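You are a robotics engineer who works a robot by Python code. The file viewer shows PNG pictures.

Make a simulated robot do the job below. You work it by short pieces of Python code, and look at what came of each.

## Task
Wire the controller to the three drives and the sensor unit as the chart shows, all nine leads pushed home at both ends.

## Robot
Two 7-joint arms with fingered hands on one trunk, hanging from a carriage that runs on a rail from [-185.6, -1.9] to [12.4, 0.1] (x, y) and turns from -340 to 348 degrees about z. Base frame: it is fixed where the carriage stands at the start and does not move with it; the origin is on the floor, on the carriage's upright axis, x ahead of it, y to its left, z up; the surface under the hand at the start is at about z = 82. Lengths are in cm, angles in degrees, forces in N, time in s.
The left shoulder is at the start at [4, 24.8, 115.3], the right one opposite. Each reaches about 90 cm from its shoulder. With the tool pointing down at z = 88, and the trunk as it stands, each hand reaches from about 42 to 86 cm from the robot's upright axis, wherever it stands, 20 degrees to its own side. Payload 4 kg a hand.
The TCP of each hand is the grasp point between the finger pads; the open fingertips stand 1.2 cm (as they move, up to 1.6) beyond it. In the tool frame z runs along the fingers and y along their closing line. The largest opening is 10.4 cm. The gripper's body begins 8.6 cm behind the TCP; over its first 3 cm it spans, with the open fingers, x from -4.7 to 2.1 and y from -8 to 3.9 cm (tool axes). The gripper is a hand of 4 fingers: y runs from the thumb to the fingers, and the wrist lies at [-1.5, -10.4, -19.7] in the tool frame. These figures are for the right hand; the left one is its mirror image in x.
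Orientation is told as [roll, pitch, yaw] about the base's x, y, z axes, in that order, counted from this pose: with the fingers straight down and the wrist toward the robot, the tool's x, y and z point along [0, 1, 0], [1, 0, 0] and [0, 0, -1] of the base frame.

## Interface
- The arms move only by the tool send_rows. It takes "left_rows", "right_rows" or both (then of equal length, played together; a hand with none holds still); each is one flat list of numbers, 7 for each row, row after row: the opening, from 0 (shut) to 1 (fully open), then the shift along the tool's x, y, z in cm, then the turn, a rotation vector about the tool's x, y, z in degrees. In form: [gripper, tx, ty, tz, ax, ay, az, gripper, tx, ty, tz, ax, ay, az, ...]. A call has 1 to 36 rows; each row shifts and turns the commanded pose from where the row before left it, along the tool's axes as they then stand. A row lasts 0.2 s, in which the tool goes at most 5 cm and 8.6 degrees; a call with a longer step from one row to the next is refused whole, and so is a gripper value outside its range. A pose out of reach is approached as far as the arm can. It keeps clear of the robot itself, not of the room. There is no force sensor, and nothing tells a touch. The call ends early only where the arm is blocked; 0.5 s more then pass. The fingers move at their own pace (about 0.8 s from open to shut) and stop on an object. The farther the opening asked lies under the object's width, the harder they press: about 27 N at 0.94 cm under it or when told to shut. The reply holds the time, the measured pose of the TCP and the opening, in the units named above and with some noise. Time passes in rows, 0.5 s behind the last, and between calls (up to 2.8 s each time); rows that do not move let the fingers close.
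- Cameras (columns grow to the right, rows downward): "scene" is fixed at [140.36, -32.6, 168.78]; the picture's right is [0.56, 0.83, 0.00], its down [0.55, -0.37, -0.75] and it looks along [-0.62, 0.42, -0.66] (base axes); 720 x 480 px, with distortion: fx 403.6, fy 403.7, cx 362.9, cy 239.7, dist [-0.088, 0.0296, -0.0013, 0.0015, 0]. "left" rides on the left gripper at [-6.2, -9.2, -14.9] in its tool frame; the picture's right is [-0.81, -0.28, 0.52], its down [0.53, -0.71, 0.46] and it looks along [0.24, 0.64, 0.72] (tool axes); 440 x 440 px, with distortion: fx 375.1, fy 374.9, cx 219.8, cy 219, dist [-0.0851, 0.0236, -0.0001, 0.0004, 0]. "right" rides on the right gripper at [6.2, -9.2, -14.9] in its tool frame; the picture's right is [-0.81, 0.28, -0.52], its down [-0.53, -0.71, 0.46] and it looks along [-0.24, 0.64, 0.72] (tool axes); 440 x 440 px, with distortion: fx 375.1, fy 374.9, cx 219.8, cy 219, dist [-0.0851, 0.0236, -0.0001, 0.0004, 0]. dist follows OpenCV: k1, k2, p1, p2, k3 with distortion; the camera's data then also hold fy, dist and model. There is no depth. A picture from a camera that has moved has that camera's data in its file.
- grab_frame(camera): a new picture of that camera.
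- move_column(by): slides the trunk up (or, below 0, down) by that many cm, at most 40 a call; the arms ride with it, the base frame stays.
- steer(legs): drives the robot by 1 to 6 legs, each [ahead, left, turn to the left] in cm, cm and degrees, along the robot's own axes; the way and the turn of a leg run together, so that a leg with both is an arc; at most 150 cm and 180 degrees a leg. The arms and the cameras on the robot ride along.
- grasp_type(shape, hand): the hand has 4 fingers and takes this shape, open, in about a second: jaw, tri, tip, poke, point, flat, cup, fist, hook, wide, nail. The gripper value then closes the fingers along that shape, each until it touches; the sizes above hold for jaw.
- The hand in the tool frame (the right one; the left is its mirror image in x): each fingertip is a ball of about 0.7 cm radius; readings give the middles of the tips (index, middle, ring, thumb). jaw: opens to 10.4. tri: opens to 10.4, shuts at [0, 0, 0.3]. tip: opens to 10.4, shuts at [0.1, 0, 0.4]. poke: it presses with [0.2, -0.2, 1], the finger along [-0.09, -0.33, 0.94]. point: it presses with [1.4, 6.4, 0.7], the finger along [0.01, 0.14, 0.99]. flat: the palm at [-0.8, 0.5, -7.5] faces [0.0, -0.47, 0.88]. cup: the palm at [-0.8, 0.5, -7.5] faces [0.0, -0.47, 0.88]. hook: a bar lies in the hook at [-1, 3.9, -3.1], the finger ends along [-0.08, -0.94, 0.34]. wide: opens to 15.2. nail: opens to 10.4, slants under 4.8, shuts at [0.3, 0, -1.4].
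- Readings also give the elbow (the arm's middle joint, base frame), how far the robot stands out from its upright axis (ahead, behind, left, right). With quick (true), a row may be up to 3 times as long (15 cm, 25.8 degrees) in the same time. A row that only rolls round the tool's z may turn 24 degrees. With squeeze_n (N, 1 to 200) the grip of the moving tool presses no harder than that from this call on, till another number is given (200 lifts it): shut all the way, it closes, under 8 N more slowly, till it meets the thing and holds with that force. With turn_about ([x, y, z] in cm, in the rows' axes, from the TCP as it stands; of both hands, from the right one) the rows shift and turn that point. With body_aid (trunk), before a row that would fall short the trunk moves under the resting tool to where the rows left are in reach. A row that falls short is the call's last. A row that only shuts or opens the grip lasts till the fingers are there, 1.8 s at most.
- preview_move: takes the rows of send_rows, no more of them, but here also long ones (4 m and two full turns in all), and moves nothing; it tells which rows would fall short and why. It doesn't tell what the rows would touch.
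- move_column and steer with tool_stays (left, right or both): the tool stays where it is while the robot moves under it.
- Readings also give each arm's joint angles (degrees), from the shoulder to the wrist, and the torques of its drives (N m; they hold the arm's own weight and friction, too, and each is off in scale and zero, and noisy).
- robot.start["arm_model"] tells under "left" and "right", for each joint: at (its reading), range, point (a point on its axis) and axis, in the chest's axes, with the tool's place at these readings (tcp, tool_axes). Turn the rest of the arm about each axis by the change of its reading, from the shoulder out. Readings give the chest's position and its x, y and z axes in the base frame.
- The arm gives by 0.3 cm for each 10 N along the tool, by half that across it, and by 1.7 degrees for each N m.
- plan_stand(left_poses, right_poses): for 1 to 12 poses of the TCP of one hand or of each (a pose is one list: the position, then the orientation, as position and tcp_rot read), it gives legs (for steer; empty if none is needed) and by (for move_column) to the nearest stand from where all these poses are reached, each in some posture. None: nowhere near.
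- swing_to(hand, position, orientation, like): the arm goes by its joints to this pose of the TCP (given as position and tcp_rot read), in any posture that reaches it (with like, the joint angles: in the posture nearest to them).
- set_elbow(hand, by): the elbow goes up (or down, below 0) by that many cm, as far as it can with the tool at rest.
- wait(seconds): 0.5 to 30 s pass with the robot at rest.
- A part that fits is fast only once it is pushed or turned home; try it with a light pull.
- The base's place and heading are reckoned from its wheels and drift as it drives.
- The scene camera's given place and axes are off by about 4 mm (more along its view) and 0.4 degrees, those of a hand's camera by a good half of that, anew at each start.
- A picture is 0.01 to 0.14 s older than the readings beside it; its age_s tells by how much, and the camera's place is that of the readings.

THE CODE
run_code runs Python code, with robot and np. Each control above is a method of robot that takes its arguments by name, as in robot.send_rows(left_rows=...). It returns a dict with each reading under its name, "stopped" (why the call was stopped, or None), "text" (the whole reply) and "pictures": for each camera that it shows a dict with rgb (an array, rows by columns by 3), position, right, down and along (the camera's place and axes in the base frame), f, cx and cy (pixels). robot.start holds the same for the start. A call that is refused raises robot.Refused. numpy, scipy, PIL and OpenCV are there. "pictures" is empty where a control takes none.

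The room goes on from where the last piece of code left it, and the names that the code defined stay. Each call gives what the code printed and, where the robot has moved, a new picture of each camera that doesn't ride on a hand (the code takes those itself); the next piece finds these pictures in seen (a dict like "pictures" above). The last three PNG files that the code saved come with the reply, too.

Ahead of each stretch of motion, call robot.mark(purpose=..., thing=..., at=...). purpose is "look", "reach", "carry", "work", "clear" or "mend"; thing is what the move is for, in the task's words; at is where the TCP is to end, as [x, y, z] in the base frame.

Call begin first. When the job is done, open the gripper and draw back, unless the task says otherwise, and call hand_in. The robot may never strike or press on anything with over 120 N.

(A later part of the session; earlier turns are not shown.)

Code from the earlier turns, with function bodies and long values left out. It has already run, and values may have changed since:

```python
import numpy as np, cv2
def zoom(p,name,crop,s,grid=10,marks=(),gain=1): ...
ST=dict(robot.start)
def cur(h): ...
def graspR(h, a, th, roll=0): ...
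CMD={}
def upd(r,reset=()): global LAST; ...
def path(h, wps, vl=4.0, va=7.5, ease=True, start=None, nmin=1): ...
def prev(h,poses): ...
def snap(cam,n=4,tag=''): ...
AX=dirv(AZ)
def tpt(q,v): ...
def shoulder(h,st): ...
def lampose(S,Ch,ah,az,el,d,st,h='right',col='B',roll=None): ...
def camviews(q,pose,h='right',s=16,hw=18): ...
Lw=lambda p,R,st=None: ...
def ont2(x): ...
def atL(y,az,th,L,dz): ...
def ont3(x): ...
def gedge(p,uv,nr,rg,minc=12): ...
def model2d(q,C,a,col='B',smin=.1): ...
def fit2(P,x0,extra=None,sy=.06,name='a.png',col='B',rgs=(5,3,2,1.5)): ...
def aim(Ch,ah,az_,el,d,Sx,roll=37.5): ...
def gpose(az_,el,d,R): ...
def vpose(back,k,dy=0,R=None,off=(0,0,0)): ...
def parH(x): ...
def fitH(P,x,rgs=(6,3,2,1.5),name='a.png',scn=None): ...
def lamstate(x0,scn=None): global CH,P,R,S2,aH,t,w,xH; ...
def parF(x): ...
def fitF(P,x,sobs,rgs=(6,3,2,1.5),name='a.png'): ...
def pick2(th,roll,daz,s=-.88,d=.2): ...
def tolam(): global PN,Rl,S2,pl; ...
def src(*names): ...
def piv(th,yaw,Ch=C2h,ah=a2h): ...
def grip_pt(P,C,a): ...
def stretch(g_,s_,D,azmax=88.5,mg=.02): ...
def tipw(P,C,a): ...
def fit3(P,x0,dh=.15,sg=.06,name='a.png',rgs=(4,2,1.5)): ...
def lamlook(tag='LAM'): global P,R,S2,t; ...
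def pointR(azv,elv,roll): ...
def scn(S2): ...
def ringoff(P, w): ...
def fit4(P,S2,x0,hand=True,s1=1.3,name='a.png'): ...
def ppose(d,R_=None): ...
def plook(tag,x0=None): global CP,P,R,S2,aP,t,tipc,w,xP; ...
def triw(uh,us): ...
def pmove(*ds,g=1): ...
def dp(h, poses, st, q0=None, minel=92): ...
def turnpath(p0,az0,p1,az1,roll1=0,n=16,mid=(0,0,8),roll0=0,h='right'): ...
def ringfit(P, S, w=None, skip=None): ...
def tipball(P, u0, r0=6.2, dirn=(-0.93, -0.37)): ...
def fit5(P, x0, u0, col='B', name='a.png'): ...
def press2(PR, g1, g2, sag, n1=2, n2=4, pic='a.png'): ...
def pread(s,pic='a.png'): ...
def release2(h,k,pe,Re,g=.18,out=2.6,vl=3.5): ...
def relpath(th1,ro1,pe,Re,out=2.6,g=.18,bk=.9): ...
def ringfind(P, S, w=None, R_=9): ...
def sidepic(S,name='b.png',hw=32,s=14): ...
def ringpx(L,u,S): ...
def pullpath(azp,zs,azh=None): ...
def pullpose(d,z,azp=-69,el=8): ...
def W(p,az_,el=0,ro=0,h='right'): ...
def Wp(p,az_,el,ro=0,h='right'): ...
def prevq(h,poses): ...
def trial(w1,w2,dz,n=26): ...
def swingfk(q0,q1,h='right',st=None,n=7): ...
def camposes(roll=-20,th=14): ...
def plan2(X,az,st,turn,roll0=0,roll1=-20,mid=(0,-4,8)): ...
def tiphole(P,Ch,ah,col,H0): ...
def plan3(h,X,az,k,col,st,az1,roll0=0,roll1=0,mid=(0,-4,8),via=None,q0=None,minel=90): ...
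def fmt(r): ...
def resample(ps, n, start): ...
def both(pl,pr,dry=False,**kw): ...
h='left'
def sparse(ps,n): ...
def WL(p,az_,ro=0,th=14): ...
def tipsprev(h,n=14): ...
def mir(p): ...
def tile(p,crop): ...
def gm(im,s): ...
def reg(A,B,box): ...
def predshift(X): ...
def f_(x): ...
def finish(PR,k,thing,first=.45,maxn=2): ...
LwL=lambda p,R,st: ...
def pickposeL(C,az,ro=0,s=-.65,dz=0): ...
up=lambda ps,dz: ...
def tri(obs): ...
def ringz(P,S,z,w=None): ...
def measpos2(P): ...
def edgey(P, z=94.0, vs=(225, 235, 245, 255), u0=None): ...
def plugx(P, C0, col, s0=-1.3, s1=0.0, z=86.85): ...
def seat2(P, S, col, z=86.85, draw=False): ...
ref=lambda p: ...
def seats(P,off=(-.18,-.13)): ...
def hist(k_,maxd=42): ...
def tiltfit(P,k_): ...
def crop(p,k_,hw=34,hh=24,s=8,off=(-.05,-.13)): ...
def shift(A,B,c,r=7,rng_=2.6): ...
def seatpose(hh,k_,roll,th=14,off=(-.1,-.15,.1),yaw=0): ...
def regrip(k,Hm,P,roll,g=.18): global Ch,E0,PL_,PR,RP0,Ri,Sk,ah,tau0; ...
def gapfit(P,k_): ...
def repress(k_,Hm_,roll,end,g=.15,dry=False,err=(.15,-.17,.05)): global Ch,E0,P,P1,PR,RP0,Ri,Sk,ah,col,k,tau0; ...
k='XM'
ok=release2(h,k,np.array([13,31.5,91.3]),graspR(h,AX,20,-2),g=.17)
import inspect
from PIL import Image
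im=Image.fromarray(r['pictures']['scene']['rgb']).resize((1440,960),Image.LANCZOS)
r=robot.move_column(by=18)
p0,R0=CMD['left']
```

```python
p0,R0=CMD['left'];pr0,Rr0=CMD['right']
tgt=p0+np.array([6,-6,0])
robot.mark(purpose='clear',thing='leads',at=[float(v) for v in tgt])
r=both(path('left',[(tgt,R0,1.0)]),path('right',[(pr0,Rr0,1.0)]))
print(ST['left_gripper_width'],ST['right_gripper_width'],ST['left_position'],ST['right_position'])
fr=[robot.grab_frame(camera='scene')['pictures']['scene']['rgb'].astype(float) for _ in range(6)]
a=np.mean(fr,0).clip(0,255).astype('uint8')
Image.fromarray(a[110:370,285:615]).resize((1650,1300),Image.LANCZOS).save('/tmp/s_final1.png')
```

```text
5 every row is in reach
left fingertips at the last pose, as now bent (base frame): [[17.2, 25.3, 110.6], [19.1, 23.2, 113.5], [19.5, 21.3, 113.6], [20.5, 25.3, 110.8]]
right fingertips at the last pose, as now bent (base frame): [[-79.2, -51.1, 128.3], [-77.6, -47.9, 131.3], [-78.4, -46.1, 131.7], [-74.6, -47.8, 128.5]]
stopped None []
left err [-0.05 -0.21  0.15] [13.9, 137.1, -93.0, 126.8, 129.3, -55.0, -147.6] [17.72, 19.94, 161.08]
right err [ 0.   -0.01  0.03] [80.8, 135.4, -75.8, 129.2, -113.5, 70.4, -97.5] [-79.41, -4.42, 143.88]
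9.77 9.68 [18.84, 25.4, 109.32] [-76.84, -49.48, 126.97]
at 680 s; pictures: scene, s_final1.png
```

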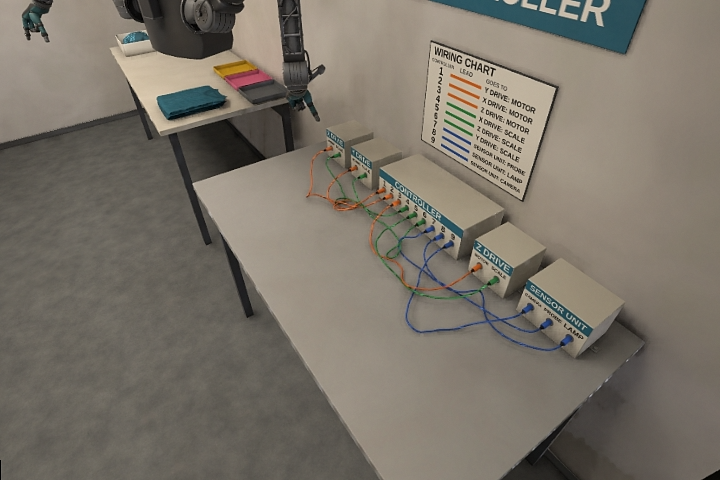

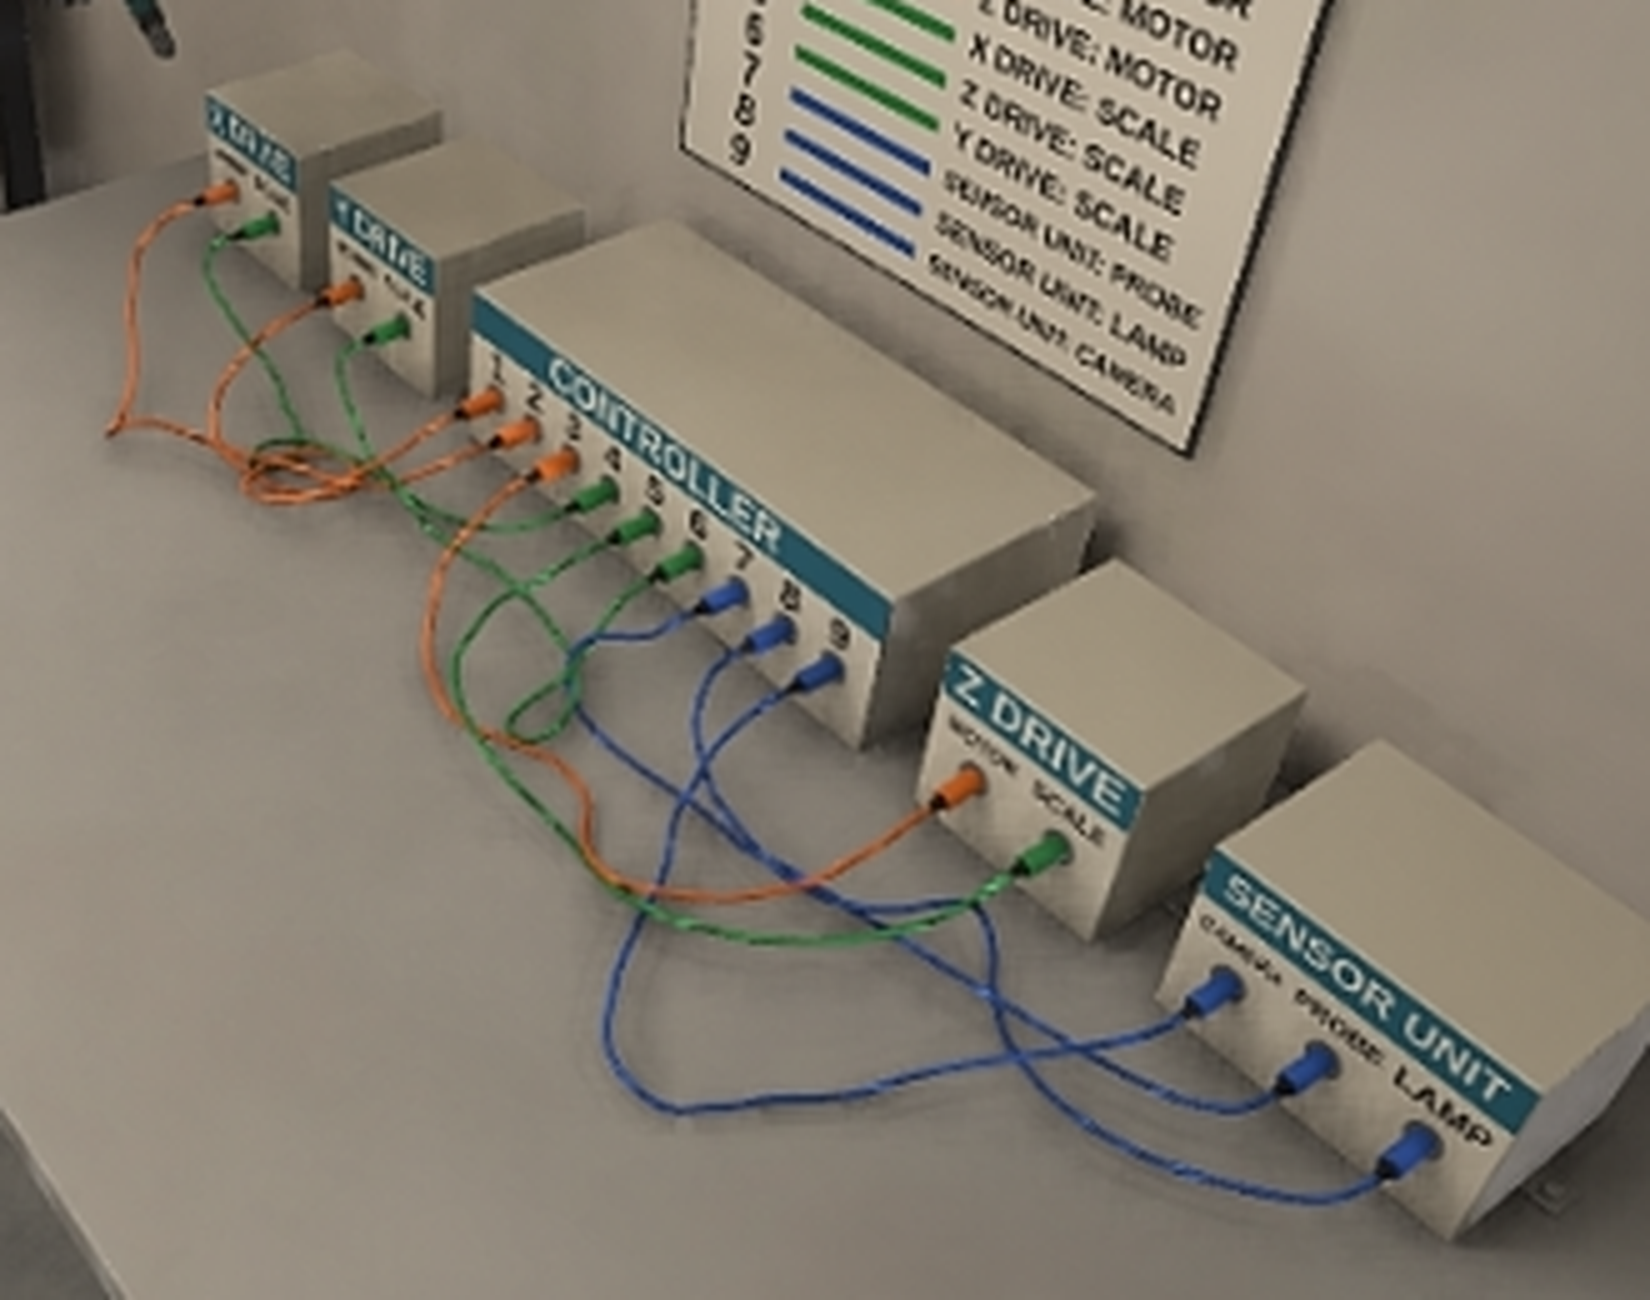

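Request:
hand_in()

```text
Handed in.
```

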